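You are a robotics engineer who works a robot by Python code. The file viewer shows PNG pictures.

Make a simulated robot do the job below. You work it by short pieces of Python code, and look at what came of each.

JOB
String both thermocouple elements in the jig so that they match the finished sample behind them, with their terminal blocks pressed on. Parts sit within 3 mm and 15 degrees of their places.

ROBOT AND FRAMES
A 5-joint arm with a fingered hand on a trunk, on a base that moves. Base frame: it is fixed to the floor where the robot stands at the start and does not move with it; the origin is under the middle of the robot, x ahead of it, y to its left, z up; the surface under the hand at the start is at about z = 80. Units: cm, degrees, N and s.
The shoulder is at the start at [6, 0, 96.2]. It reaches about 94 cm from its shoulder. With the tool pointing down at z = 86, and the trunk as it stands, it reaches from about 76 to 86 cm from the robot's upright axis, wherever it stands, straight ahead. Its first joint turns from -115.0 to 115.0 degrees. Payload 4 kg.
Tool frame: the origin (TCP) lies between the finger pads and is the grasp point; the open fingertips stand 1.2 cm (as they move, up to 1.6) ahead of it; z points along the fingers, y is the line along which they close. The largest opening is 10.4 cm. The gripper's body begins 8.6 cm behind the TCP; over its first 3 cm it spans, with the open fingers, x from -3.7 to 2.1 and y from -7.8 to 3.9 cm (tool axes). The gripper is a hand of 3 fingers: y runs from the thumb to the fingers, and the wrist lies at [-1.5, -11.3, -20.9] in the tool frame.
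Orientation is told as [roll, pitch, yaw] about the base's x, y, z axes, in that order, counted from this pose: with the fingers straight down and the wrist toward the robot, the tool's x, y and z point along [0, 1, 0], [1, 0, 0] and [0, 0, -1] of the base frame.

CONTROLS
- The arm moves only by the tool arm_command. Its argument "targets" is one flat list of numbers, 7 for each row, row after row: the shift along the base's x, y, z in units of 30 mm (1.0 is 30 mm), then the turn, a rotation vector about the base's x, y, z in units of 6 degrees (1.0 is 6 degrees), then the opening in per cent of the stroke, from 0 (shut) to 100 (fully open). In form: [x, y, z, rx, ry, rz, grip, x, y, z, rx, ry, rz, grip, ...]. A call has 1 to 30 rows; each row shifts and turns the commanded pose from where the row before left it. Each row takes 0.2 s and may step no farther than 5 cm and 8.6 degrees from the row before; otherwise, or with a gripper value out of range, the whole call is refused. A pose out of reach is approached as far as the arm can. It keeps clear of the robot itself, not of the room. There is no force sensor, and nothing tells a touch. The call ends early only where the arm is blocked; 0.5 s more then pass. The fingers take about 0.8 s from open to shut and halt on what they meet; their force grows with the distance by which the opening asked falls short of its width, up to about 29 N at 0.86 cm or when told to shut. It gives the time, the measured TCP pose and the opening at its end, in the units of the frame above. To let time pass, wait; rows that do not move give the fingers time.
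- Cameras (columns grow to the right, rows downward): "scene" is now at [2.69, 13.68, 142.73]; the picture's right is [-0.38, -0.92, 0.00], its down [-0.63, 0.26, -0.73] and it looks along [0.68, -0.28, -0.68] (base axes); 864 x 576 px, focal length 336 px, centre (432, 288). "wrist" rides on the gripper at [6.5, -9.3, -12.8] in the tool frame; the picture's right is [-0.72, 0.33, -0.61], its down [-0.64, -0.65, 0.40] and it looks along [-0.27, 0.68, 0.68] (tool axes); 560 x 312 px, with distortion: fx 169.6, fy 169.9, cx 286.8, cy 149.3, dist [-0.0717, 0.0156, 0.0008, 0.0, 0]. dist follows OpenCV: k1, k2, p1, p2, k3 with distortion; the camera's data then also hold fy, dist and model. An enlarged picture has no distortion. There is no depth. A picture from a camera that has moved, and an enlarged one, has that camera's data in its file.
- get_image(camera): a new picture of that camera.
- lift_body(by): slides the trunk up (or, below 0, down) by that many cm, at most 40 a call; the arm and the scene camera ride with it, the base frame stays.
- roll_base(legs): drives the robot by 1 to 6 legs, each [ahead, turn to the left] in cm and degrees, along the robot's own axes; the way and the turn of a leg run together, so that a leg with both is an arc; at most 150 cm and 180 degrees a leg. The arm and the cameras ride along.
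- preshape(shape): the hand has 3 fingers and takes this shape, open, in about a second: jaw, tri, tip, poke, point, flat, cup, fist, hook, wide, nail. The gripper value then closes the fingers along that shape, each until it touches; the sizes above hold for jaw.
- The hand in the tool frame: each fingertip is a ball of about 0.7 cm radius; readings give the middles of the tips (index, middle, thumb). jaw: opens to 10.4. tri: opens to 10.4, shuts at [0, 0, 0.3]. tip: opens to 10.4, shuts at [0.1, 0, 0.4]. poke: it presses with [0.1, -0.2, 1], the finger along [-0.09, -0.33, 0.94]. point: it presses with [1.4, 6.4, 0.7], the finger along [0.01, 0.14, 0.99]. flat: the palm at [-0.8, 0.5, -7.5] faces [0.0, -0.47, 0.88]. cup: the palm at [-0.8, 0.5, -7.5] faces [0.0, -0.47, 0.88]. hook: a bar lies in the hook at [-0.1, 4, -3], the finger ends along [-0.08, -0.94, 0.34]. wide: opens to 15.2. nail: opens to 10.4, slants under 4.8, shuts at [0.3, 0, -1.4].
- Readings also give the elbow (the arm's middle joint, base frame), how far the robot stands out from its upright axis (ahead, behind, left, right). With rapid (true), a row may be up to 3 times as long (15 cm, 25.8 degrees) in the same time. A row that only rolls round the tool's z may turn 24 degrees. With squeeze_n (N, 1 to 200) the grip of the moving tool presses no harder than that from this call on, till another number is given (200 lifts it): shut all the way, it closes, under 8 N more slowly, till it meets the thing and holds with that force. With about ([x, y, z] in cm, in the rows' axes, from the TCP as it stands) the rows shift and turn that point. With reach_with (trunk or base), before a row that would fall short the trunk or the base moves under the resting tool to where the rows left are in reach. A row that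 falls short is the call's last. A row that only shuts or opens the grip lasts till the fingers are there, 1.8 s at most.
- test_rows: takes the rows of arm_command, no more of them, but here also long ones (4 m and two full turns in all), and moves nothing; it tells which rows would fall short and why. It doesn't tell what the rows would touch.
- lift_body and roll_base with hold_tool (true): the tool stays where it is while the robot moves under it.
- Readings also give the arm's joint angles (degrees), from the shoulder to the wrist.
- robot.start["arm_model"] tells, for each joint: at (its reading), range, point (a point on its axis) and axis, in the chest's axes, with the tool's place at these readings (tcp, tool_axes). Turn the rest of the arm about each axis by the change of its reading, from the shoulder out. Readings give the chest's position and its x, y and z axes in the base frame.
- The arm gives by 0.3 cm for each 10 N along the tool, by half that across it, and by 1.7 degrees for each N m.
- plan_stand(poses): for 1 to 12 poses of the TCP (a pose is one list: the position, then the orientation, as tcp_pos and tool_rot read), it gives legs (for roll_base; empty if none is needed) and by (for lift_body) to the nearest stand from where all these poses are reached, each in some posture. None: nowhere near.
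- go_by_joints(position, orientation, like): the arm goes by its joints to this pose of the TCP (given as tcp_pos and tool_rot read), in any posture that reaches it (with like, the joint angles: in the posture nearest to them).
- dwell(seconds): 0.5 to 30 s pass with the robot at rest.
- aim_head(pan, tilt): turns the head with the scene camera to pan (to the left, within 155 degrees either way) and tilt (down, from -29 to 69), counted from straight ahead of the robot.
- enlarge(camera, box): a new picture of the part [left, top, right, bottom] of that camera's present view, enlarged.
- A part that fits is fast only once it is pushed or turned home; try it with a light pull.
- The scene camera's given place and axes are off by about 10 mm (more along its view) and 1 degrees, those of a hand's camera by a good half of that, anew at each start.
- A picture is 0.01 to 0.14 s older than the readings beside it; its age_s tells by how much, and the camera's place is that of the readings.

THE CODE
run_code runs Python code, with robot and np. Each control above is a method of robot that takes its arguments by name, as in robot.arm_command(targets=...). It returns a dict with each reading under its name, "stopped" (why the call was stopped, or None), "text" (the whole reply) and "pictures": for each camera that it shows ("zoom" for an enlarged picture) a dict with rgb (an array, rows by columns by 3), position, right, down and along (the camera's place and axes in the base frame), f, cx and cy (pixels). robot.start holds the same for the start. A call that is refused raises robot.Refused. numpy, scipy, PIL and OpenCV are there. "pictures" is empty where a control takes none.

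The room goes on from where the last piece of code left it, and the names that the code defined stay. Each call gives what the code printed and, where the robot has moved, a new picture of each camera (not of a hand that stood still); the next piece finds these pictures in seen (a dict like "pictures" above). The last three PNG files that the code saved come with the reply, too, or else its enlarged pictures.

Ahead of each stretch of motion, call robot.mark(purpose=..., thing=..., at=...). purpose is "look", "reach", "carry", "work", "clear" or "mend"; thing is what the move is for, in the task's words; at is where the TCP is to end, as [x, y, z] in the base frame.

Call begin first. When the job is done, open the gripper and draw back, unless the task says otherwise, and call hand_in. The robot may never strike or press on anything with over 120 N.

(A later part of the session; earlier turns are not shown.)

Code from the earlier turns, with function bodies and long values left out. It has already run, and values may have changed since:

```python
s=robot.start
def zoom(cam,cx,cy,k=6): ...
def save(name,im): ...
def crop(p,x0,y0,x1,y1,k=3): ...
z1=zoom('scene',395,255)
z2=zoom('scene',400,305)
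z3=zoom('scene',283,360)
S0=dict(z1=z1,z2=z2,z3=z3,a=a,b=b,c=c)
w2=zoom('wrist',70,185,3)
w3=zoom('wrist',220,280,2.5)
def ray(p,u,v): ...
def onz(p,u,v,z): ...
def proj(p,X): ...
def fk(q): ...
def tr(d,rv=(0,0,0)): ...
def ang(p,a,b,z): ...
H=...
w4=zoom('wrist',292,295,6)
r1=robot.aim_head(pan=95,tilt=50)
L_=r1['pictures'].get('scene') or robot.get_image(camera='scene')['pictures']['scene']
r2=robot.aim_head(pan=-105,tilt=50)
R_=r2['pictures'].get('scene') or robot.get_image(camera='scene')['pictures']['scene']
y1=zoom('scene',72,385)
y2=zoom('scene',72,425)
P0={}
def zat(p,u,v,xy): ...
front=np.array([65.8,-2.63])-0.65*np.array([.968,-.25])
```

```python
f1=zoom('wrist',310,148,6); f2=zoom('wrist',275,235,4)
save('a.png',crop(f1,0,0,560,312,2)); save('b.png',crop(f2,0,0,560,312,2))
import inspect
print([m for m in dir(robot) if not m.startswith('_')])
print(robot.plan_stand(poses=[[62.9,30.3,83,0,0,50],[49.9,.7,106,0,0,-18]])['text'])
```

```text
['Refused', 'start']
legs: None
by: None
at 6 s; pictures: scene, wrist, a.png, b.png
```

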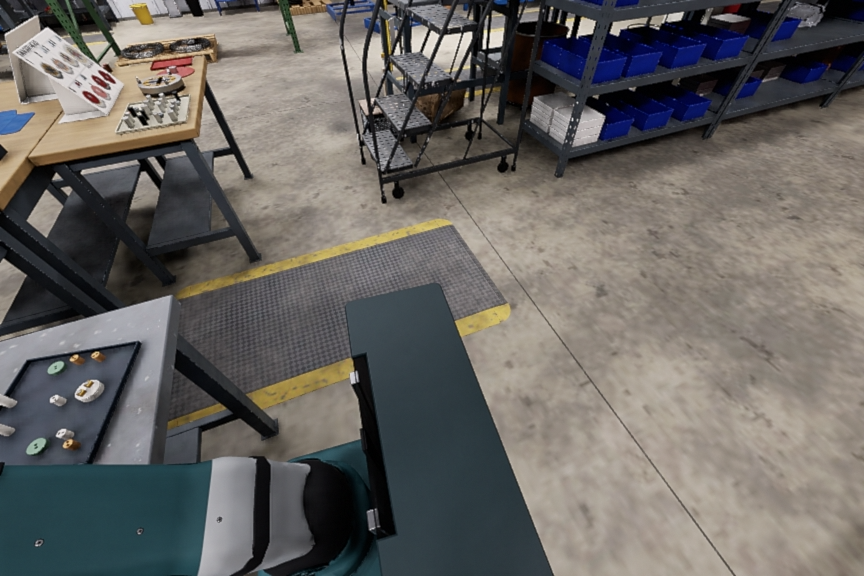

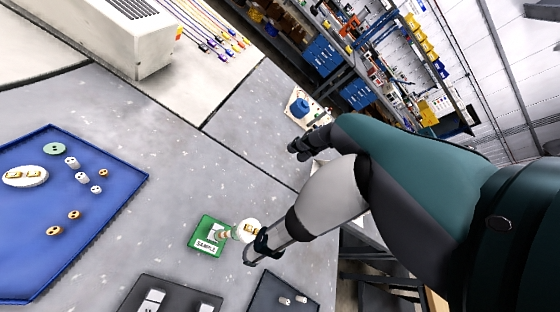

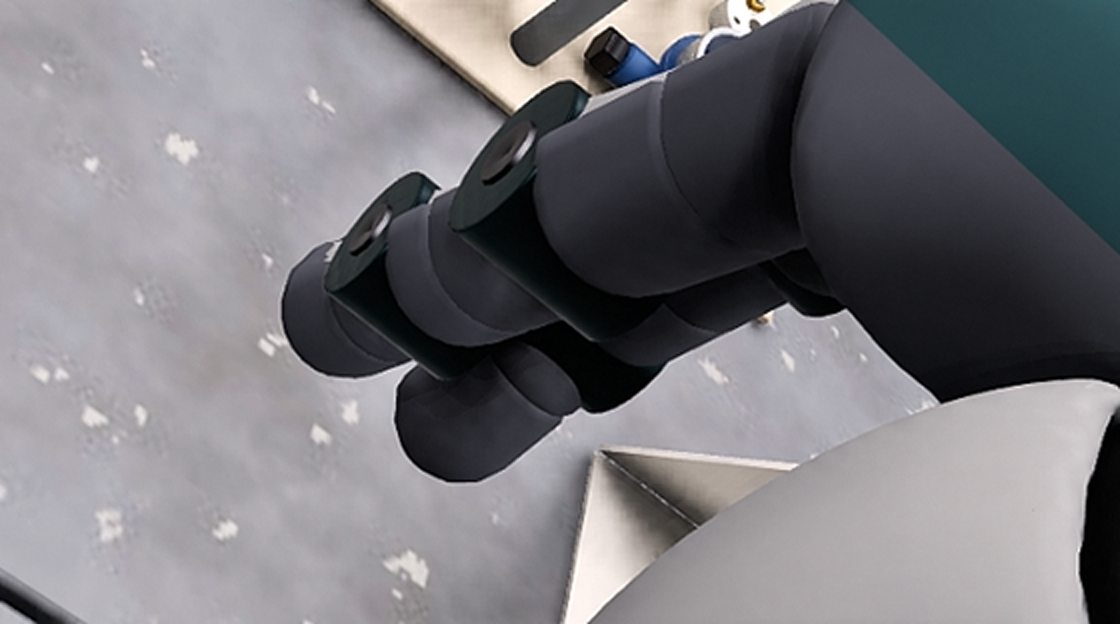

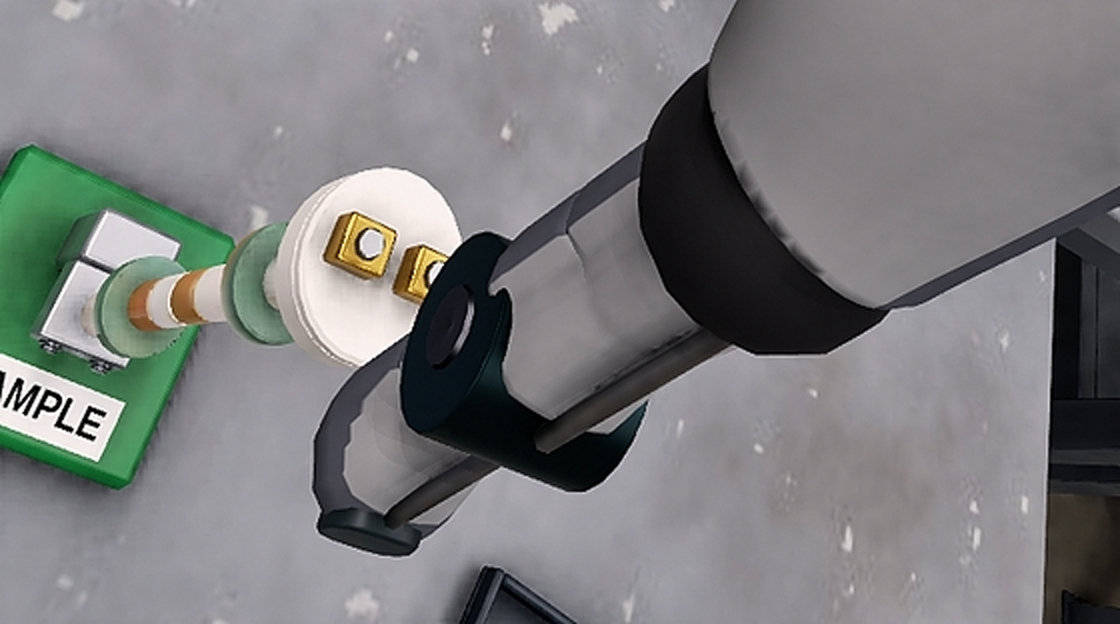

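```python
lib='''
import numpy as np, cv2
from scipy.spatial.transform import Rotation as Rot
from scipy.optimize import least_squares
def camR(p):
    M=np.array([p['right'],p['down'],p['along']],float).T
    u,_,vt=np.linalg.svd(M); return u@vt
def fix(p,e):
    R=camR(p); R2=R@Rot.from_rotvec(np.radians(e[3:6])).as_matrix()
    q=dict(p); q['position']=np.array(p['position'])+R@np.array(e[:3]); q['right'],q['down'],q['along']=R2.T
    return q
def proj(p,X):
    d=np.array(X,float)-p['position']; z=d@p['along']; x=(d@p['right'])/z; y=(d@p['down'])/z
    if p.get('dist') is not None:
        k1,k2,p1,p2,k3=p['dist']; r2=x*x+y*y; k=1+k1*r2+k2*r2*r2
        x,y=x*k+2*p1*x*y+p2*(r2+2*x*x),y*k+p1*(r2+2*y*y)+2*p2*x*y
    return np.stack([p['cx']+p['f']*x,p['cy']+p.get('fy',p['f'])*y],-1)
'''
exec(lib)
OB=[] # (name,cam,picture,u,v,sigma)
def mid(a,b): return (np.array(a,float)+b)/2
for n,(a_,b_,z) in H.items(): m=mid(a_,b_); OB.append((n,'s',z3,100+m[0]/2,m[1]/2,1))
for n,(p,oy,a_,b_) in dict(g3=(y1,60,(667,232),(672,256)),b4=(y1,60,(878,128),(903,139)),b5=(y1,60,(1127,108),(1164,79)),s3=(y1,60,(646,609),(660,632)),T2=(y1,60,(952,536),(1042,431)),g4=(y2,100,(432,612),(437,647)),s4=(y2,100,(709,479),(760,464)),b6=(y2,100,(815,579),(817,617))).items():
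    m=mid(a_,b_); OB.append((n,'s',p,m[0]/2,oy+m[1]/2,1))
c_=S0['c']; b__=S0['b']
for n,(a_,b_) in dict(g3=((407,204),(401,210)),b4=((473,234),(474,244)),b5=((518,297),(533,299)),T2=((363,354),(406,354)),KFR=((382,105),(382,105)),KNR=((672,407),(672,407))).items(): OB.append((n,'s',c_,*mid(a_,b_),1))
OB+=[('KFR','s',y1,318/2,60+160/2,2),('KFR','w',w4,435,265,2),('KFL','w',w4,137,53,2),('KNR','s',R_,139,343,1),
 ('L3','w',w4,257.5,248,1),('L4','w',w4,351.5,236.5,1),('L3b','w',w4,220,233,2),('L4b','w',w4,312,222,2),('L4b','s',y2,75,162,3),('L3b','s',y2,61,332,3),
 ('BFL','s',b__,169,176,1.5),('BFR','s',b__,549,34,1.5),('BNR','s',b__,681,334,1.5),('BNL','s',b__,217,542,1.5),('BFR','w',w2,444,124,1.5),('BFL','s',L_,777,499,1),('g1','s',L_,851,561,1),
 ('TC','s',R_,172,296,1),('TC','s',s['pictures']['scene'],629,300,1),('TL','s',L_,643,437,1.5),('TL','s',s['pictures']['scene'],183,545,1.5)]
for n,(a_,b_) in dict(g1=((149,42),(149,50)),L1=((190,80),(203,79)),L2=((224,132),(232,123)),b1=((296,119),(307,115)),s1=((270,168),(283,164)),b2=((209,238),(206,248)),b3=((141,296),(155,286)),T=((33,123),(87,122))).items(): OB.append((n,'w',w2,*mid(a_,b_),1))
names=sorted({o[0] for o in OB})
def zn(n): return 80.4 if n[-1]=='b' else 80 if n in('TC','TL') else 81.3 if n[0] in 'KB' else {'g':81.3,'L':83.9,'b':82.1,'s':82.1,'T':82.6}[n[0]]
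x0=np.zeros(13+3*len(names))
for o in OB: i=names.index(o[0]); x0[13+3*i:16+3*i]=onz(o[2],o[3],o[4],zn(o[0]))
def res(x):
    r=list(x[:3]/1.0)+list(x[3:6]/1.0)+list(x[6:9]/.6)+list(x[9:12]/.6)+[x[12]/.5]
    for n,cam,p,u,v,sg in OB:
        i=names.index(n); r+=list((proj(fix(p,x[:6] if cam=='s' else x[6:12]),x[13+3*i:16+3*i])-(u,v))/(sg*1.5))
    for i,n in enumerate(names): r.append((x[15+3*i]-zn(n)-x[12])/.15)
    return np.array(r)
sol=least_squares(res,x0); x=sol.x; print(x[:13],sol.cost)
ES,EW=x[:6].copy(),x[6:12].copy()
PT={n:x[13+3*i:16+3*i].copy() for i,n in enumerate(names)}
for n in names: print(n,PT[n])
Lf,Rf,Sf=fix(L_,ES),fix(R_,ES),fix(s['pictures']['scene'],ES)
print('legs',onz(Lf,552,492,0),onz(Lf,560,530,0),onz(Rf,276,434,0),'mat',onz(Rf,510,318,0),onz(Rf,280,402,0))
print('edge',onz(Lf,697,575,80),onz(Lf,524,144,80),onz(Rf,150,460,80))
for z in (10,20,30): print(z,[np.linalg.norm(onz(Sf,u,v,z)[:2]).round(1) for u,v in ((376,573),(420,531),(482,498),(612,570))],np.linalg.norm(onz(Rf,310,455,z)[:2]))
print('wire base',onz(fix(z2,ES),300+303/2,915/2,84),onz(fix(z2,ES),300+333/2,903/2,84),'sample',onz(fix(z2,ES),300+222/2,335/2,84))
print('clamps',onz(fix(w3,EW),125,262,84),onz(fix(w3,EW),250,297,84))
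```

```text
Traceback (most recent call last):
  File "code9", line 35, in <module>
    for o in OB: i=names.index(o[0]); x0[13+3*i:16+3*i]=onz(o[2],o[3],o[4],zn(o[0]))
                                                        ~~~^^^^^^^^^^^^^^^^^^^^^^^^^
  File "code3", line 12, in onz
    o,d=ray(p,u,v); return o+d*(z-o[2])/d[2]
        ~~~^^^^^^^
  File "code3", line 4, in ray
    f=p['f']; fy=p.get('fy',f)
      ~^^^^^
KeyError: 'f'
at 6 s; pictures: none, as the robot has not moved
```

```python
OB=[(o[0],o[1],o[2]['pictures']['zoom'] if 'pictures' in o[2] else o[2],*o[3:]) for o in OB]
for o in OB: i=names.index(o[0]); x0[13+3*i:16+3*i]=onz(o[2],o[3],o[4],zn(o[0]))
def res(x):
    r=list(x[:3]/1.0)+list(x[3:6]/1.0)+list(x[6:9]/.6)+list(x[9:12]/.6)+[x[12]/.5]
    for n,cam,p,u,v,sg in OB:
        i=names.index(n); r+=list((proj(fix(p,x[:6] if cam=='s' else x[6:12]),x[13+3*i:16+3*i])-(u,v))/(sg*1.5))
    for i,n in enumerate(names): r.append((x[15+3*i]-zn(n)-x[12])/.15)
    return np.array(r)
sol=least_squares(res,x0); x=sol.x; print(x[:13],sol.cost)
ES,EW=x[:6].copy(),x[6:12].copy()
PT={n:x[13+3*i:16+3*i].copy() for i,n in enumerate(names)}
for n in names: print(n,PT[n])
Lf,Rf,Sf=fix(L_,ES),fix(R_,ES),fix(s['pictures']['scene'],ES)
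print('legs',onz(Lf,552,492,0),onz(Lf,560,530,0),onz(Rf,276,434,0),'mat',onz(Rf,510,318,0),onz(Rf,280,402,0))
print('edge',onz(Lf,697,575,80),onz(Lf,524,144,80),onz(Rf,150,460,80))
for z in (10,20,30): print(z,[np.linalg.norm(onz(Sf,u,v,z)[:2]).round(1) for u,v in ((376,573),(420,531),(482,498),(612,570))],np.linalg.norm(onz(Rf,310,455,z)[:2]))
print('wire base',onz(fix(z2,ES),300+303/2,915/2,84),onz(fix(z2,ES),300+333/2,903/2,84),'sample',onz(fix(z2,ES),300+222/2,335/2,84))
print('clamps',onz(fix(w3,EW),125,262,84),onz(fix(w3,EW),250,297,84))
```

```text
[ -3.2   -16.36    1.143 -11.337   2.823  -0.407  -0.76    1.148  -0.003  -2.957  -0.207   0.196   1.48 ] 1383.4559535020544
BFL [64.146 39.26  81.364]
BFR [67.433 18.052 82.439]
BNL [44.778 38.026 82.78 ]
BNR [46.049 15.895 82.78 ]
KFL [ 63.234 -21.333  82.78 ]
KFR [ 60.174 -44.803  82.297]
KNR [ 41.197 -45.666  82.793]
L1 [62.454 29.406 85.413]
L2 [61.102 26.044 85.559]
L3 [ 58.352 -30.02   85.38 ]
L3b [ 58.831 -30.446  82.55 ]
L4 [ 60.425 -35.923  85.38 ]
L4b [ 60.624 -36.33   82.115]
T [57.975 32.01  84.323]
T2 [ 47.438 -35.475  84.229]
TC [ 36.031 -55.868  81.488]
TL [30.404 48.027 81.636]
b1 [63.513 24.696 83.263]
b2 [55.764 21.882 83.993]
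b3 [53.005 21.881 84.275]
b4 [ 50.934 -42.656  83.408]
b5 [ 47.338 -42.535  83.366]
b6 [ 48.74 -25.96  83.58]
g1 [62.858 33.742 83.039]
g2 [49.563 30.396 82.78 ]
g3 [ 54.183 -41.654  82.886]
g4 [ 54.503 -27.239  82.78 ]
s1 [60.496 23.06  83.503]
s2 [47.628 24.487 83.58 ]
s3 [ 52.571 -34.938  83.58 ]
s4 [ 50.192 -28.153  83.58 ]
legs [42.947 35.375  0.   ] [44.671 23.309  0.   ] [ 42.231 -33.556   0.   ] mat [-70.899 -56.131   0.   ] [ 39.756 -45.877   0.   ]
edge [37.953 26.676 80.   ] [ 15.507 133.291  80.   ] [ 37.415 -20.084  80.   ]
10 [np.float64(29.5), np.float64(17.6), np.float64(19.8), np.float64(49.3)] 34.47969330908651
20 [np.float64(28.6), np.float64(17.7), np.float64(18.6), np.float64(44.7)] 31.76368284644145
30 [np.float64(27.7), np.float64(17.8), np.float64(17.5), np.float64(40.1)] 29.062708205674962
wire base [50.613  0.195 84.   ] [50.631 -0.438 84.   ] sample [64.328 -3.297 84.   ]
clamps [50.386  1.411 84.   ] [51.069 -9.69  84.   ]
at 6 s; pictures: none, as the robot has not moved
```

```python
for n in names:
    print(n,[ (cam,round(p['f']),onz(p,u,v,zn(n))[:2].round(1).tolist()) for nn,cam,p,u,v,sg in OB if nn==n])
for k in ('w1','w2','w3','w4','y1'): print(k,{a:b for a,b in S0[k].items() if a in('f','cx','cy','fy','dist','position')},S0[k]['rgb'].shape)
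```

```text
BFL [('s', 1433, [65.7, 39.4]), ('s', 336, [45.2, 38.8])]
BFR [('s', 1433, [68.6, 19.0]), ('w', 464, [71.4, 20.0])]
BNL [('s', 1433, [42.9, 36.7])]
BNR [('s', 1433, [45.4, 15.9])]
KFL [('w', 897, [67.5, -21.7])]
KFR [('s', 2149, [64.6, -46.2]), ('s', 2015, [61.2, -42.7]), ('w', 897, [66.1, -46.3])]
KNR [('s', 2149, [43.6, -45.2]), ('s', 336, [40.8, -41.3])]
L1 [('s', 2015, [62.5, 30.2]), ('w', 464, [65.0, 31.8])]
L2 [('s', 2015, [61.3, 26.8]), ('w', 464, [63.6, 28.1])]
L3 [('w', 897, [62.6, -30.8])]
L3b [('w', 897, [62.6, -31.0]), ('s', 2015, [58.2, -27.9])]
L4 [('w', 897, [64.9, -36.9])]
L4b [('w', 897, [65.0, -37.0]), ('s', 2015, [60.4, -33.7])]
T [('s', 2015, [57.7, 32.5]), ('w', 464, [59.9, 33.9])]
T2 [('s', 2015, [47.0, -32.5]), ('s', 2149, [49.6, -35.3])]
TC [('s', 336, [38.0, -54.4]), ('s', 336, [40.8, -58.7])]
TL [('s', 336, [28.3, 46.8]), ('s', 336, [27.0, 44.1])]
b1 [('s', 2015, [64.0, 25.4]), ('w', 464, [66.5, 26.7])]
b2 [('s', 2015, [56.0, 22.3]), ('w', 464, [58.0, 23.4])]
b3 [('s', 2015, [53.1, 22.2]), ('w', 464, [55.0, 23.2])]
b4 [('s', 2015, [51.5, -40.1]), ('s', 2149, [54.4, -43.5])]
b5 [('s', 2015, [47.7, -39.8]), ('s', 2149, [50.5, -43.1])]
b6 [('s', 2015, [46.1, -22.3])]
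g1 [('s', 2015, [63.0, 34.7]), ('s', 336, [51.3, 31.9]), ('w', 464, [65.6, 36.4])]
g2 [('s', 2015, [48.4, 30.0])]
g3 [('s', 2015, [55.0, -39.4]), ('s', 2149, [58.0, -42.7])]
g4 [('s', 2015, [51.9, -23.6])]
s1 [('s', 2015, [60.9, 23.7]), ('w', 464, [63.2, 24.8])]
s2 [('s', 2015, [46.4, 24.2])]
s3 [('s', 2015, [51.7, -31.7])]
s4 [('s', 2015, [48.0, -24.5])]
w1 {'position': array([ 59.12,   9.24, 133.08]), 'f': 615.3, 'cx': 501.0, 'cy': -170.2} (312, 560, 3)
w2 {'position': array([ 59.12,   9.24, 133.08]), 'f': 463.9, 'cx': 840.9, 'cy': 50.8} (312, 560, 3)
w3 {'position': array([ 59.12,   9.24, 133.08]), 'f': 382.8, 'cx': 445.1, 'cy': -86.2} (312, 560, 3)
w4 {'position': array([ 59.12,   9.24, 133.08]), 'f': 897.4, 'cx': 250.4, 'cy': -601.7} (312, 560, 3)
y1 {'position': array([ -8.24,   8.92, 141.59]), 'f': 2015.1, 'cx': 2592.0, 'cy': -294.0} (576, 864, 3)
at 6 s; pictures: none, as the robot has not moved
```

```python
OB=[(({'BFL':'BNL','g1':'g2'}.get(o[0],o[0]) if o[2] is L_ else o[0]),*o[1:]) for o in OB]
sol=least_squares(res,x0); x=sol.x; print(x[:13],sol.cost)
ES,EW=x[:6].copy(),x[6:12].copy()
PT={n:x[13+3*i:16+3*i].copy() for i,n in enumerate(names)}
for n in names: print(n,PT[n])
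Lf,Rf,Sf=fix(L_,ES),fix(R_,ES),fix(s['pictures']['scene'],ES)
print('legs',onz(Lf,552,492,0),onz(Lf,560,530,0),onz(Rf,276,434,0),'mat',onz(Rf,510,318,0),onz(Rf,280,402,0))
print('edge',onz(Lf,697,575,80),onz(Lf,524,144,80),onz(Rf,150,460,80))
for z in (10,20,30): print(z,[np.linalg.norm(onz(Sf,u,v,z)[:2]).round(1) for u,v in ((376,573),(420,531),(482,498),(612,570))],np.linalg.norm(onz(Rf,310,455,z)[:2]))
print('wire base',onz(fix(z2,ES),300+303/2,915/2,84),onz(fix(z2,ES),300+333/2,903/2,84),'sample',onz(fix(z2,ES),300+222/2,335/2,84))
print('clamps',onz(fix(w3,EW),125,262,84),onz(fix(w3,EW),250,297,84))
```

```text
[ 0.111 -0.691 -1.052  0.129 -0.597  1.086 -0.248 -0.003  0.145 -0.454  0.09   0.297  0.058] 9.051696571573741
BFL [68.531 41.169 81.358]
BFR [71.213 19.939 81.318]
BNL [44.601 38.426 81.341]
BNR [46.888 16.911 81.358]
KFL [ 66.997 -21.43   81.358]
KFR [ 65.357 -46.083  81.332]
KNR [ 43.926 -44.658  81.356]
L1 [64.967 31.6   83.995]
L2 [63.584 28.044 84.031]
L3 [ 62.031 -30.457  83.958]
L3b [ 62.057 -30.485  80.494]
L4 [ 64.318 -36.523  83.958]
L4b [ 64.391 -36.582  80.491]
T [60.01  34.001 82.637]
T2 [ 50.196 -35.01   82.665]
TC [ 40.673 -57.834  80.053]
TL [28.074 46.324 80.032]
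b1 [66.43  26.664 82.175]
b2 [58.017 23.45  82.165]
b3 [55.025 23.359 82.154]
b4 [ 54.943 -43.149  82.176]
b5 [ 50.968 -42.808  82.139]
b6 [ 49.274 -24.368  82.158]
g1 [65.652 36.379 81.299]
g2 [50.245 31.426 81.37 ]
g3 [ 58.674 -42.497  81.343]
g4 [ 55.33  -25.854  81.358]
s1 [63.149 24.84  82.15 ]
s2 [48.13  25.474 82.158]
s3 [ 55.152 -34.316  82.158]
s4 [ 51.194 -26.734  82.158]
legs [32.468 50.988  0.   ] [33.524 39.732  0.   ] [ 44.806 -50.206   0.   ] mat [-70.712 -76.885   0.   ] [ 43.435 -63.714   0.   ]
edge [29.277 28.202 80.   ] [ 16.907 151.597  80.   ] [ 36.203 -18.486  80.   ]
10 [np.float64(36.1), np.float64(31.3), np.float64(33.4), np.float64(41.0)] 45.247535414808
20 [np.float64(34.2), np.float64(29.5), np.float64(30.6), np.float64(36.9)] 40.91552818131342
30 [np.float64(32.4), np.float64(27.7), np.float64(27.9), np.float64(32.8)] 36.58358847433802
wire base [51.268  1.569 84.   ] [51.315  0.942 84.   ] sample [67.704 -2.284 84.   ]
clamps [53.245  2.121 84.   ] [54.204 -9.001 84.   ]
at 6 s; pictures: none, as the robot has not moved
```

```python
AL=6.9
def T2B(n,t): a=np.radians(AL); return np.array([n*np.cos(a)-t*np.sin(a),n*np.sin(a)+t*np.cos(a)])
def B2T(X): a=np.radians(AL); return np.array([X[0]*np.cos(a)+X[1]*np.sin(a),-X[0]*np.sin(a)+X[1]*np.cos(a)])
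PART={}
for n,(a_,b_,z) in H.items(): PART[n]=dict(p=PT[n][:2].copy(),phi=ang(fix(z3,ES),(100+a_[0]/2,a_[1]/2),(100+b_[0]/2,b_[1]/2),zn(n))[0])
for n,(p,oy,a_,b_) in dict(g3=(y1,60,(667,232),(672,256)),b4=(y1,60,(878,128),(903,139)),b5=(y1,60,(1127,108),(1164,79)),s3=(y1,60,(646,609),(660,632)),T2=(y1,60,(952,536),(1042,431)),g4=(y2,100,(432,612),(437,647)),s4=(y2,100,(709,479),(760,464)),b6=(y2,100,(815,579),(817,617))).items():
    PART[n]=dict(p=PT[n][:2].copy(),phi=ang(fix(p,ES),(a_[0]/2,oy+a_[1]/2),(b_[0]/2,oy+b_[1]/2),zn(n))[0])
for n,(A,B) in dict(L3=((254,243),(261,253)),L4=((352,229),(351,244))).items(): PART[n]=dict(p=PT[n][:2].copy(),phi=ang(fix(w4,EW),A,B,84)[0])
BLUE=list(H); BLACK=[n for n in PART if n not in H]
WIRE={'A':np.array([51.3,1.25]),'B':np.array([52.6,-9.7])}; WPHI=96.9
RAD={'L':.69,'b':.69,'s':.69,'g':1.4,'T':2.0}; HT={'L':3.6,'b':1.8,'s':1.8,'g':1.0,'T':1.5}
TRAY={'blue':[PT[k][:2] for k in('BNL','BFL','BFR','BNR')],'black':[PT['KNR'][:2]+PT['KFL'][:2]-PT['KFR'][:2],PT['KFL'][:2],PT['KFR'][:2],PT['KNR'][:2]]}
def wrap(a,m=180): return (a+m/2)%m-m/2
def fingers(n,th,m=0.35):
    r=RAD[n[0]]; h={'L':1.4,'b':1.25,'s':1.25,'g':.78,'T':.85}[n[0]]
    yf=np.sqrt((r+.7)**2-.85**2)+m; yt=r+.7+m
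    S=[]
    for x_,y_,sg in ((.85,yf,1),(-.85,yf,1),(.25,-yt,-1)):
        for k in np.linspace(0,3,7): S.append((x_,y_+sg*k*.4,h+k,.72+.12*k))
    S=np.array(S); c,s_=np.cos(np.radians(th)),np.sin(np.radians(th))
    xy=PART[n]['p']+S[:,1:2]*[c,s_]+S[:,0:1]*[-s_,c]
    return xy,S[:,2],S[:,3]
def clr(n,th,other):
    xy,z,r=fingers(n,th)
    if other=='rim':
        C=TRAY['blue' if n in BLUE else 'black']; best=9
        for i in range(4):
            e=C[(i+1)%4]-C[i]; e=e/np.linalg.norm(e); d=np.abs((xy-C[i])@np.array([-e[1],e[0]]))-.2
            best=min(best,(np.hypot(np.maximum(d,0),np.maximum(z-1.0,0))-r).min())
        return best
    d=np.linalg.norm(xy-PART[other]['p'],axis=1)-RAD[other[0]]
    return (np.hypot(np.maximum(d,0),np.maximum(z-HT[other[0]],0))-r).min()
ths=np.arange(-50,61,10)
print('      ',ths)
for n in PART:
    rows=[]
    for o in ['rim']+[k for k in PART if k!=n]:
        c=np.array([clr(n,t+AL,o) for t in ths])
        if c.min()<.4: rows.append((o,c.round(1)))
    print(n,B2T(PART[n]['p']).round(1),'delta',round(wrap(WPHI-PART[n]['phi'])))
    for o,c in rows: print('    ',o,c)
```

```text
[-50 -40 -30 -20 -10   0  10  20  30  40  50  60]
g1 [69.5 28.2] delta 37
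     rim [ 0.3  0.1 -0.  -0.1 -0.1  0.  -0.  -0.1 -0.   0.1  0.3  0.5]
     L1 [1.4 2.  2.5 3.  3.4 3.6 3.1 2.5 1.9 1.3 0.6 0.1]
L1 [68.3 23.6] delta -67
     L2 [ 1.2  1.5  1.8  2.1  2.4  2.   1.6  1.1  0.6  0.2 -0.2 -0.5]
L2 [66.5 20.2] delta 74
     L1 [ 1.8  2.2  1.9  1.7  1.3  0.9  0.5  0.1 -0.2 -0.4 -0.4 -0.1]
     b1 [-0.1  0.1  0.2 -0.  -0.1 -0.1 -0.   0.2  0.5  0.8  1.1  1.4]
     s1 [0.3 0.6 0.9 1.2 1.5 1.8 1.8 1.4 1.1 0.8 0.4 0.1]
b1 [69.2 18.5] delta -69
     L2 [-0.5 -0.9 -1.  -0.9 -0.7 -0.2  0.2  0.7  1.1  1.5  1.5  1.2]
     s1 [2.4 2.1 1.7 1.4 1.  0.7 0.4 0.2 0.2 0.3 0.5 0.7]
s1 [65.7 17.1] delta -51
     L2 [ 0.8  1.2  1.6  1.5  1.2  1.   0.6  0.2 -0.2 -0.6 -0.9 -0.9]
     b1 [1.3 1.  0.7 0.5 0.3 0.3 0.4 0.6 0.4 0.3 0.3 0.4]
b2 [60.4 16.3] delta 61
     b3 [ 0.9  0.5  0.2 -0.1 -0.3 -0.4 -0.4 -0.2  0.1  0.4  0.7  1.1]
b3 [57.4 16.6] delta 86
     b2 [-0.1 -0.3 -0.3 -0.3 -0.1 -0.1 -0.3 -0.3 -0.3 -0.1  0.1  0.4]
s2 [50.8 19.5] delta 13
     rim [ 0.3  0.1 -0.1 -0.3 -0.4 -0.4 -0.4 -0.4 -0.3 -0.2 -0.   0.2]
g2 [53.7 25.2] delta 25
T [63.7 26.5] delta -35
     L1 [-0.3 -0.4 -0.2 -0.4 -0.1  0.4  1.1  1.9  2.6  3.2  3.7  4.2]
g3 [ 53.1 -49.2] delta -20
     rim [-0.   0.2  0.6  0.9  1.4  1.8  1.5  1.   0.6  0.3  0.  -0.2]
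     b4 [ 1.8  1.3  0.8  0.3 -0.1 -0.5 -0.6 -0.4  0.   0.5  1.   1.5]
b4 [ 49.4 -49.4] delta -47
     rim [-0.2 -0.1  0.1  0.3  0.5  0.8  1.   0.7  0.4  0.2 -0.  -0.2]
     g3 [0.2 0.1 0.  0.1 0.2 0.3 0.3 0.1 0.  0.  0.1 0.3]
b5 [ 45.5 -48.6] delta 49
     rim [-0.1 -0.   0.1  0.3  0.6  0.8  1.   0.7  0.5  0.2  0.  -0.1]
s3 [ 50.6 -40.7] delta -31
     T2 [1.5 1.2 0.9 0.6 0.4 0.3 0.3 0.4 0.5 0.7 1.  1.3]
T2 [ 45.6 -40.8] delta 31
     s3 [1.5 0.9 0.4 0.1 0.  0.2 0.  0.  0.3 0.8 1.4 2. ]
g4 [ 51.8 -32.3] delta -21
     s4 [ 2.2  1.7  1.2  0.7  0.2 -0.1 -0.2 -0.1  0.2  0.7  1.2  1.7]
s4 [ 47.6 -32.7] delta -86
     b6 [-0.4 -0.3 -0.1  0.2  0.5  0.9  1.2  1.5  1.3  1.   0.7  0.4]
b6 [ 46.  -30.1] delta -15
     s4 [-0.1 -0.3 -0.3 -0.2 -0.   0.3  0.6  0.9  1.2  1.5  1.7  1.5]
L3 [ 57.9 -37.7] delta 27
L4 [ 59.5 -44. ] delta 84
     rim [-0.3 -0.3 -0.3 -0.3 -0.3 -0.3 -0.3 -0.3 -0.3 -0.3 -0.3 -0.3]
at 6 s; pictures: none, as the robot has not moved
```

```python
GH={'L':2.0,'b':1.3,'s':1.3,'g':.78,'T':.85}
def fingers(n,th,m=0.22):
    r=RAD[n[0]]; h=GH[n[0]]
    yf=np.sqrt((r+.7)**2-.85**2)+m; yt=r+.7+m
    S=[]
    for x_,y_,sg in ((.85,yf,1),(-.85,yf,1),(.25,-yt,-1)):
        for k in np.linspace(0,3,7): S.append((x_,y_+sg*k*.35,h+k,.7+.1*k))
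    S=np.array(S); c,s_=np.cos(np.radians(th)),np.sin(np.radians(th))
    xy=PART[n]['p']+S[:,1:2]*[c,s_]+S[:,0:1]*[-s_,c]
    return xy,S[:,2],S[:,3]
ORDER='LgbsbLgsbT'
RMAX=76.5
def az(nt,ns,ts):
    d=np.stack([nt[0]-ns+0*ts,nt[1]-ts]); D=np.hypot(*d); return np.degrees(np.arctan2(d[1],d[0])-np.arcsin(1.5/D)),D
def make_plan(left,done,t0,bound=True,width=1500,ns=0.,ovh=25,want=.25):
    TS=np.arange(-66,70,1.0); tab={}
    for n in left:
        th,D=az(B2T(PART[n]['p']),ns,TS)
        C={o:np.array([clr(n,t+AL,o) for t in th]) for o in ['rim']+[k for k in left if k!=n and np.linalg.norm(PART[k]['p']-PART[n]['p'])<7.5]}
        for e in 'AB':
            w=B2T(WIRE[e]); tp=wrap(th+wrap(WPHI-PART[n]['phi']))
            tpl=w[1]-(w[0]-ns)*np.tan(np.radians(tp))-1.5/np.cos(np.radians(tp)); Dp=(w[0]-ns)/np.cos(np.radians(tp))
            ok=(D<RMAX)&(Dp<RMAX)
            tab[n,e]=(ok,tpl,th,tp,C,np.maximum(D-70,0)+np.maximum(Dp-70,0)+.4*(np.maximum(-th-20,0)+np.maximum(-tp-20,0)))
    beam=[(0.,t0,done['A'],done['B'],frozenset(left),())]
    for step in range(len(left)):
        nx={}
        for cost,t,ia,ib,rem,path in beam:
            for e,i in (('A',ia),('B',ib)):
                if i>=10: continue
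                for n in rem:
                    if n[0]!=ORDER[i] or (bound and (n in BLUE)!=(e=='A')): continue
                    ok,tpl,th,tp,C,pen=tab[n,e]
                    if not ok.any(): continue
                    cl=np.min([c for o,c in C.items() if o=='rim' or o in rem],axis=0)
                    d1=np.abs(TS-t); d2=np.abs(tpl-TS)
                    c=d1+ovh*(d1>.7)+d2+ovh*(d2>2)+pen+400*np.maximum(want-cl,0)+1e6*~ok
                    js={int(np.argmin(c)),int(np.argmin(c+.6*tpl)),int(np.argmin(c-.6*tpl))}
                    for j in js:
                        k=(rem-{n},ia+(e=='A'),round(tpl[j]/5)); v=cost+c[j]
                        if k not in nx or nx[k][0]>v: nx[k]=(v,tpl[j],ia+(e=='A'),ib+(e=='B'),rem-{n},path+((n,e,TS[j],round(th[j]),round(tpl[j]),round(tp[j]),round(cl[j],2)),))
        beam=sorted(nx.values(),key=lambda b:b[0])[:width]
    return beam[0]
import time; t_=time.time()
for bd in (True,False):
    b_=make_plan(list(PART),{'A':0,'B':0},0.,bd,width=1500); print(bd,b_[0],time.time()-t_)
    for p_ in b_[5]: print('  ',*p_)
```

```text
True 2209.8298328069645 1.9587469100952148
   L4 B 0.0 -38 -72 46 0.3
   g4 B -66.0 32 -28 11 0.44
   b5 B -28.0 -26 -39 23 0.29
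   s3 B -40.0 -2 16 -33 0.54
   L2 A 56.0 -29 -58 45 0.55
   b6 B -58.0 30 -31 14 1.1
   L3 B -31.0 -8 -35 19 2.27
   g3 B -35.0 -17 21 -37 0.25
   g1 A 21.0 5 -53 42 0.18
   b1 A -14.0 24 44 -45 0.41
   s2 A 64.0 -42 22 -30 0.25
   s4 B 22.0 -50 -66 43 3.88
   b4 B -66.0 17 12 -31 0.84
   b2 A 47.0 -28 -40 33 0.26
   T2 B -29.0 -16 -31 15 1.55
   L1 A -10.0 25 38 -42 1.95
   g2 A 38.0 -15 -16 10 1.48
   s1 A -16.0 26 18 -26 4.41
   b3 A 60.0 -38 -63 48 2.92
   T A -15.0 32 -4 -3 2.86
False 2067.7001860142836 5.866306304931641
   L3 A 0.0 -34 0 -7 2.09
   L4 B 0.0 -38 -72 46 0.3
   g3 B -35.0 -17 21 -37 0.25
   g2 A 21.0 3 -34 28 1.34
   b5 A -34.0 -20 -36 30 0.41
   b6 B -36.0 5 -9 -10 0.44
   s1 A -9.0 20 24 -31 0.2
   s4 B 24.0 -51 -65 42 0.79
   b4 B -65.0 16 14 -32 0.87
   b2 A 47.0 -28 -40 33 0.26
   L1 B -10.0 25 27 -42 1.09
   g1 B 27.0 0 -56 37 0.22
   s3 B -56.0 15 -3 -16 0.5
   b1 B -10.0 21 38 -48 0.76
   L2 A 56.0 -29 -58 45 2.82
   g4 A -58.0 25 -10 4 2.15
   T B -10.0 29 -12 -6 2.98
   s2 A 64.0 -42 22 -30 0.25
   b3 A 60.0 -38 -63 48 2.92
   T2 A -51.0 11 -53 42 1.63
at 6 s; pictures: none, as the robot has not moved
```

```python
ST={'r':r2,'grip':100.}; LOG=[]
def upd(r,tag=''):
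    ST['r']=r; LOG.append((tag,{k:v for k,v in r.items() if k not in('pictures','text')}))
    if r.get('stopped'): print('STOPPED',r['stopped'])
    return r
def shoulder(r=None):
    r=r or ST['r']; return np.array(r['chest position'])+6*np.array(r['chest axes'][0])
def theta(p,sh=None):
    sh=shoulder() if sh is None else sh
    d=np.array(p[:2])-sh[:2]; return np.degrees(np.arctan2(d[1],d[0])-np.arcsin(1.5/np.linalg.norm(d)))
def toolR(th):
    c,s_=np.cos(np.radians(th)),np.sin(np.radians(th)); return np.array([[-s_,c,0],[c,s_,0],[0,0,-1.]])
def measR(r=None):
    r=r or ST['r']; return Rot.from_euler('xyz',r['tool_rot'],degrees=True).as_matrix()@toolR(0)
def show(r=None):
    r=r or ST['r']; print('t',r['clock'],'tcp',r['tcp_pos'],r['tool_rot'],'cmd',ST['cmd'].round(2),'th %.1f'%theta(r['tcp_pos']),'gap',r['finger_gap'],'tips',r['fingertips'],'q',r['joint angles'],'base',r['robot x, y, heading'],'chest',r['chest position'])
def smooth(P,rad):
    P=[np.array(p,float) for p in P]; out=[P[0]]
    for i in range(1,len(P)-1):
        a,b,c=P[i-1],P[i],P[i+1]; la,lc=np.linalg.norm(a-b),np.linalg.norm(c-b)
        if la<1e-6 or lc<1e-6: continue
        p0=b+(a-b)/la*min(rad,la*.5); p2=b+(c-b)/lc*min(rad,lc*.5)
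        out+=[(1-u)**2*p0+2*u*(1-u)*b+u*u*p2 for u in np.linspace(0,1,9)]
    return np.array(out+[P[-1]])
def rows_for(way,v=4.2,v0=1.5,v1=1.0,acc=1.3,rad=6,grip=None,gspan=(0,.7),level=False):
    C=smooth([ST['cmd']]+list(way),rad); L=np.r_[0,np.cumsum(np.linalg.norm(np.diff(C,axis=0),axis=1))]
    for n in range(1,200):
        k=np.arange(n); st=np.minimum(np.minimum(v0+acc*k,v1+acc*(n-1-k)),v)
        if st.sum()>=L[-1]-1e-9: break
    sN=np.cumsum(st)/st.sum()*L[-1]; Q=np.c_[[np.interp(sN,L,C[:,i]) for i in range(3)]].T
    g0=ST['grip']; g1=g0 if grip is None else grip
    p=ST['cmd']; R=toolR(theta(p)); rows=[]
    E=np.zeros(3)
    if level:
        q=ST['r']['joint angles']; Rm=fk([0,q[1],0,q[3],0,q[5],q[6]])[1]; E=Rot.from_matrix(toolR(0).T@Rm).as_rotvec()
        R=R@Rot.from_rotvec(E).as_matrix()
    for i,q in enumerate(Q):
        u=(i+1)/len(Q); R2=toolR(theta(q))@Rot.from_rotvec(E*(1-u)).as_matrix()
        rv=np.degrees(Rot.from_matrix(R2@R.T).as_rotvec())
        rows.append([*((q-p)/3),*(rv/6),g0+(g1-g0)*np.clip((u-gspan[0])/(gspan[1]-gspan[0]),0,1)]); p,R=q,R2
    return np.array(rows),Q
def move(way,tag='',sq=None,**k):
    rows,Q=rows_for(way,**k)
    for i in range(0,len(rows),30):
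        kw={} if sq is None else dict(squeeze_n=sq)
        r=upd(robot.arm_command(targets=[float(a) for a in rows[i:i+30].ravel()],**kw),tag)
        ST['cmd']=Q[min(i+29,len(Q)-1)].copy(); ST['grip']=float(rows[i:i+30][-1,6])
        if r.get('stopped') or np.linalg.norm(ST['cmd']-r['tcp_pos'])>.8:
            print(r['text']); ST['cmd']=np.array(r['tcp_pos']); raise RuntimeError('fell short')
    LOG[-1][1]['cmd']=ST['cmd'].copy()
    return r
ST['cmd']=np.array([68.27,2.82,120.2])
robot.mark(purpose='reach',thing='long white bead in the black tray',at=[64.3,-36.5,82.8])
upd(robot.aim_head(pan=-30,tilt=48))
upd(robot.lift_body(by=18,hold_tool=True)); show()
upd(robot.preshape(shape='tri')); show()
t_=time.time()
rows,Q=rows_for([[65,-25,114],[64.3,-36.5,100]],level=True,grip=60)
print(robot.test_rows(targets=[float(a) for a in rows.ravel()])['text'],len(rows))
```

```text
t 10.8 tcp [68.33, 2.76, 120.22] [0.5, 0.1, 0.4] cmd [ 68.27   2.82 120.2 ] th 1.2 gap 10.33 tips [[0.58, 5.81, 0.26], [-1.09, 5.91, 0.47], [0.0, -5.93, 0.22]] q [-1.1, 20.7, 0.0, 80.9, 0.0, 41.4, 0.9] base [-0.05, 0.05, 0.2] chest [-0.01, -0.07, 114.17]
t 11.7 tcp [68.21, 2.82, 120.22] [0.5, 0.1, 0.4] cmd [ 68.27   2.82 120.2 ] th 1.3 gap 10.23 tips [[0.9, 5.84, 0.29], [-0.86, 5.86, 0.47], [0.0, -5.93, 0.22]] q [-1.1, 20.7, 0.0, 80.9, 0.0, 41.5, 0.9] base [-0.05, 0.05, 0.2] chest [-0.01, -0.07, 114.17]
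every row is in reach
fingertips at the last pose, as now bent (base frame): [[69.6, -39.1, 99.8], [68.8, -40.6, 99.7], [59.4, -33.3, 99.9]] 14
at 12 s; pictures: scene, wrist
```

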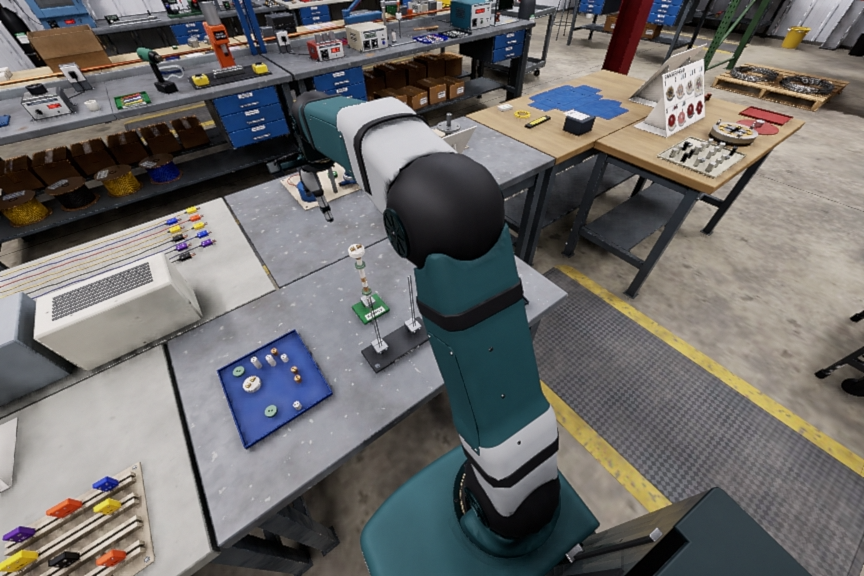

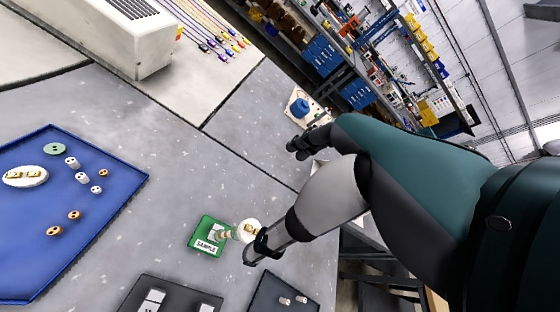

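```python
t_=time.time()
j1=zoom('scene',395,315,6); print(time.time()-t_); S0['j1']=j1
save('a.png',crop(j1,200,0,700,576,2))
move([[65,-25,114],[64.3,-36.5,100]],level=True,grip=60,tag='L4a'); show()
def wz(X,k=6):
    p=fix(robot.get_image(camera='wrist')['pictures']['wrist'],EW) if 'wp' not in ST or ST['wp'][0]!=ST['r']['clock'] else ST['wp'][1]
    ST['wp']=(ST['r']['clock'],p); u,v=proj(p,X); z=zoom('wrist',u,v,k); z['rd']=LOG[-1][1]; z['tcmd']=ST['cmd'].copy(); return z
V1=[wz([63.2,-33.5,83],5),wz([56,-36,82],3)]
save('b.png',np.vstack([v['rgb'] for v in V1]))
```

```text
0.9457578659057617
t 14.8 tcp [64.4, -36.72, 100.12] [0.0, -0.1, -33.3] cmd [ 64.3 -36.5 100. ] th -33.3 gap 6.3 tips [[0.76, 3.85, 0.41], [-0.9, 3.81, 0.42], [-0.03, -3.88, 0.3]] q [33.3, 42.1, 0.0, 80.2, 0.0, 20.5, 0.1] base [-0.05, 0.05, 0.2] chest [-0.02, -0.09, 114.17]
at 15 s; pictures: scene, wrist, a.png, b.png
```

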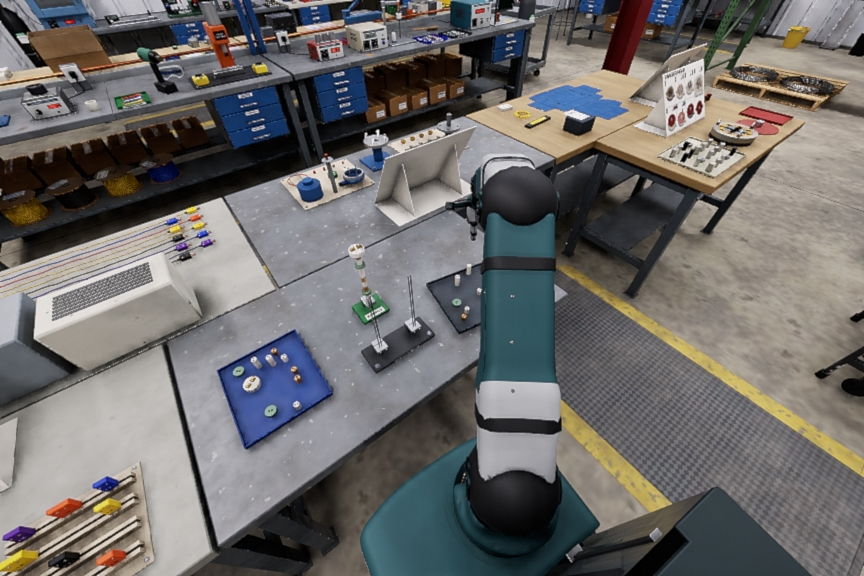

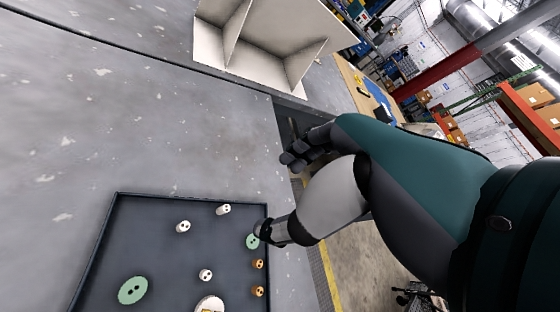

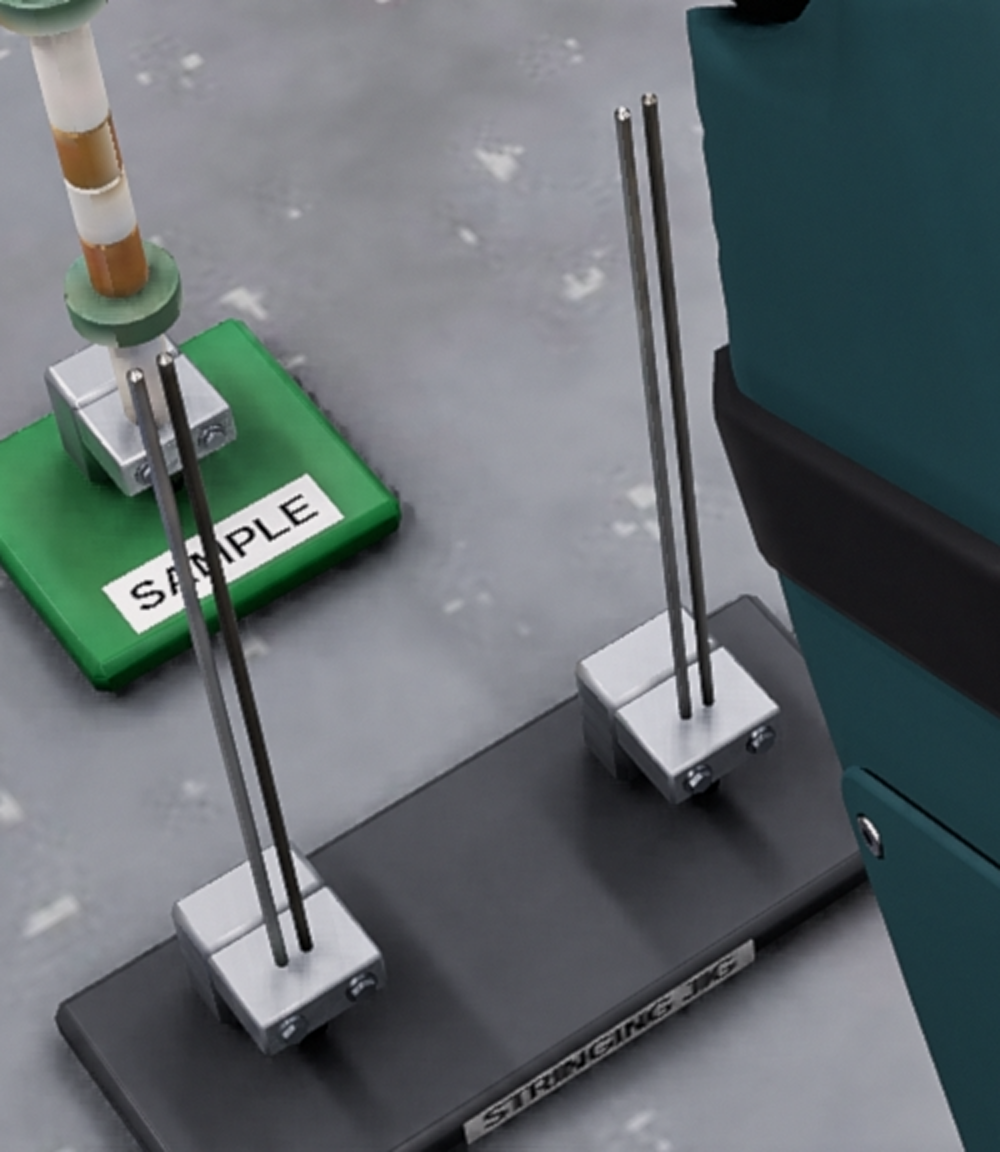

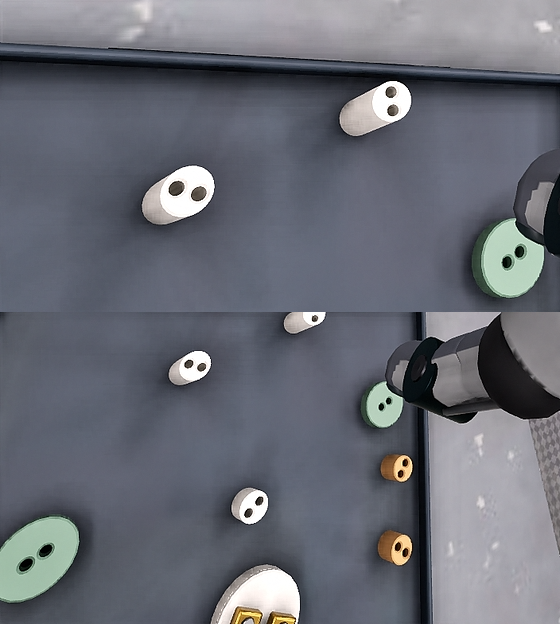

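```python
def ortho(p,X,half=1.5,res=.0125):
    g=np.arange(-half,half+1e-9,res); gx,gy=np.meshgrid(g,g)
    W=np.stack([X[0]-gy,X[1]-gx,np.full_like(gx,X[2])],-1)   # up = +x, left = +y
    uv=proj(p,W).astype(np.float32)-.5
    return cv2.remap(p['rgb'],uv[...,0],uv[...,1],cv2.INTER_CUBIC),W
def holes(p0,X,E=None,half=1.5,search=.9,phi=None,draw=None):
    p=fix(p0,EW if E is None else E); res=.0125
    im,W=ortho(p,X,half,res); g=im.astype(np.float32).max(2)
    gl=np.log(g+15); k=np.arange(-24,25)*res; rr=np.hypot(*np.meshgrid(k,k))
    ker=((rr>.22)&(rr<.30))/((rr>.22)&(rr<.30)).sum()-(rr<.14)/(rr<.14).sum()
    F=cv2.filter2D(gl,-1,ker.astype(np.float32)); best=(-9,)
    N=len(g); yy,xx=np.mgrid[:N,:N]; msk=np.hypot(yy-N//2,xx-N//2)*res<search
    for a in (np.arange(0,180,5) if phi is None else phi+np.arange(-20,21,4)):
        dy,dx=int(round(-.3*np.cos(np.radians(a))/res)),int(round(-.3*np.sin(np.radians(a))/res))
        Sx=np.minimum(np.roll(F,(dy,dx),(0,1)),np.roll(F,(-dy,-dx),(0,1)))*msk
        i=np.unravel_index(np.argmax(Sx),Sx.shape)
        if Sx[i]>best[0]: best=(Sx[i],i,dy,dx)
    out=[];areas=[]
    for sg in (1,-1):
        cy,cx=best[1][0]+sg*best[2],best[1][1]+sg*best[3]
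        for it in range(3):
            d=np.hypot(yy-cy,xx-cx)*res; lo=np.percentile(g[d<.13],60); hi=np.percentile(g[(d>.22)&(d<.29)],35)
            w=np.clip((hi-g)/(hi-lo+1e-6)*2.5-.9,0,1)*(d<.25); cy,cx=(w*yy).sum()/w.sum(),(w*xx).sum()/w.sum()
        areas.append(2*np.sqrt(w.sum()/np.pi)*res)
        out.append(np.array([X[0]-(cy*res-half),X[1]-(cx*res-half),X[2]]))
        cv2.circle(im,(int(round(cx*8)),int(round(cy*8))),int(.19/res*8),(255,0,0),1,cv2.LINE_AA,3)
    d=out[0]-out[1]
    if draw is not None: draw.append(im)
    return dict(c=(out[0]+out[1])/2,phi=np.degrees(np.arctan2(d[1],d[0]))%180,sp=np.linalg.norm(d),uv=proj(p,(out[0]+out[1])/2),uv2=[proj(p,o) for o in out],score=best[0],dia=np.round(areas,2))
def tile(ims,n=5):
    ims=list(ims); h=max(i.shape[0] for i in ims); w=max(i.shape[1] for i in ims)
    ims=[np.pad(i,((0,h-i.shape[0]),(0,w-i.shape[1]),(0,0))) for i in ims]
    n=min(n,len(ims))
    while len(ims)%n: ims.append(np.zeros_like(ims[0]))
    return np.vstack([np.hstack(ims[i:i+n]) for i in range(0,len(ims),n)])
FLOOR=80.4
WO=[] # wrist observations: name, picture, uv
def topX(n): return np.r_[PART[n]['p'],FLOOR+HT[n[0]]-.1]
def survey(ns,D,k=6):
    for n in ns:
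        z=wz(topX(n),k); h=holes(z,topX(n),draw=D); WO.append((n,z,h['uv'],h))
        print(n,h['c'],'phi %.1f (%.1f) sp %.3f sc %.2f'%(h['phi'],PART[n]['phi'],h['sp'],h['score']),h['dia'])
D=[]; survey(['L3','L4','g4','s3','b4','b5'],D)
for n in('L3','L4'):
    h=holes(w4,topX(n),draw=D); WO.append((n,w4,h['uv'],h)); print(n,h['c'],h['phi'])
move([[64.3,-36.5,92]],grip=40,tag='L4b'); show()
survey(['L3','L4','g4','s3'],D)
save('a.png',tile(D,6))
```

```text
L3 [ 62.168 -30.501  83.9  ] phi 70.3 (69.8) sp 0.633 sc 0.88 [0.4 0.4]
L4 [ 64.451 -36.554  83.9  ] phi 7.3 (12.8) sp 0.634 sc 0.93 [0.4 0.4]
g4 [ 55.421 -25.822  81.3  ] phi 119.3 (117.4) sp 0.631 sc 2.28 [0.4 0.4]
s3 [ 55.163 -34.227  82.1  ] phi 127.5 (127.7) sp 0.629 sc 1.41 [0.4  0.39]
b4 [ 54.971 -43.072  82.1  ] phi 144.5 (144.3) sp 0.631 sc 1.55 [0.4 0.4]
b5 [ 50.958 -42.708  82.1  ] phi 48.9 (47.6) sp 0.634 sc 1.56 [0.4  0.41]
L3 [ 62.016 -30.507  83.9  ] 70.43607970822377
L4 [ 64.324 -36.581  83.9  ] 7.626998744925084
t 16.3 tcp [64.27, -36.44, 91.96] [0.0, -0.2, -33.3] cmd [ 64.3 -36.5  92. ] th -33.2 gap 4.13 tips [[0.74, 2.8, 0.4], [-0.96, 2.7, 0.41], [-0.07, -2.75, 0.32]] q [33.3, 49.3, 0.0, 81.7, 0.0, 11.8, 0.0] base [-0.05, 0.05, 0.2] chest [-0.01, -0.08, 114.17]
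L3 [ 62.166 -30.404  83.9  ] phi 70.5 (69.8) sp 0.629 sc 0.90 [0.39 0.39]
L4 [ 64.921 -36.09   83.9  ] phi 60.6 (12.8) sp 0.655 sc 0.97 [0.38 0.4 ]
g4 [ 55.449 -25.762  81.3  ] phi 121.6 (117.4) sp 0.653 sc 1.82 [0.43 0.39]
s3 [ 55.214 -34.12   82.1  ] phi 127.4 (127.7) sp 0.627 sc 1.34 [0.4 0.4]
at 16 s; pictures: scene, wrist, a.png
```

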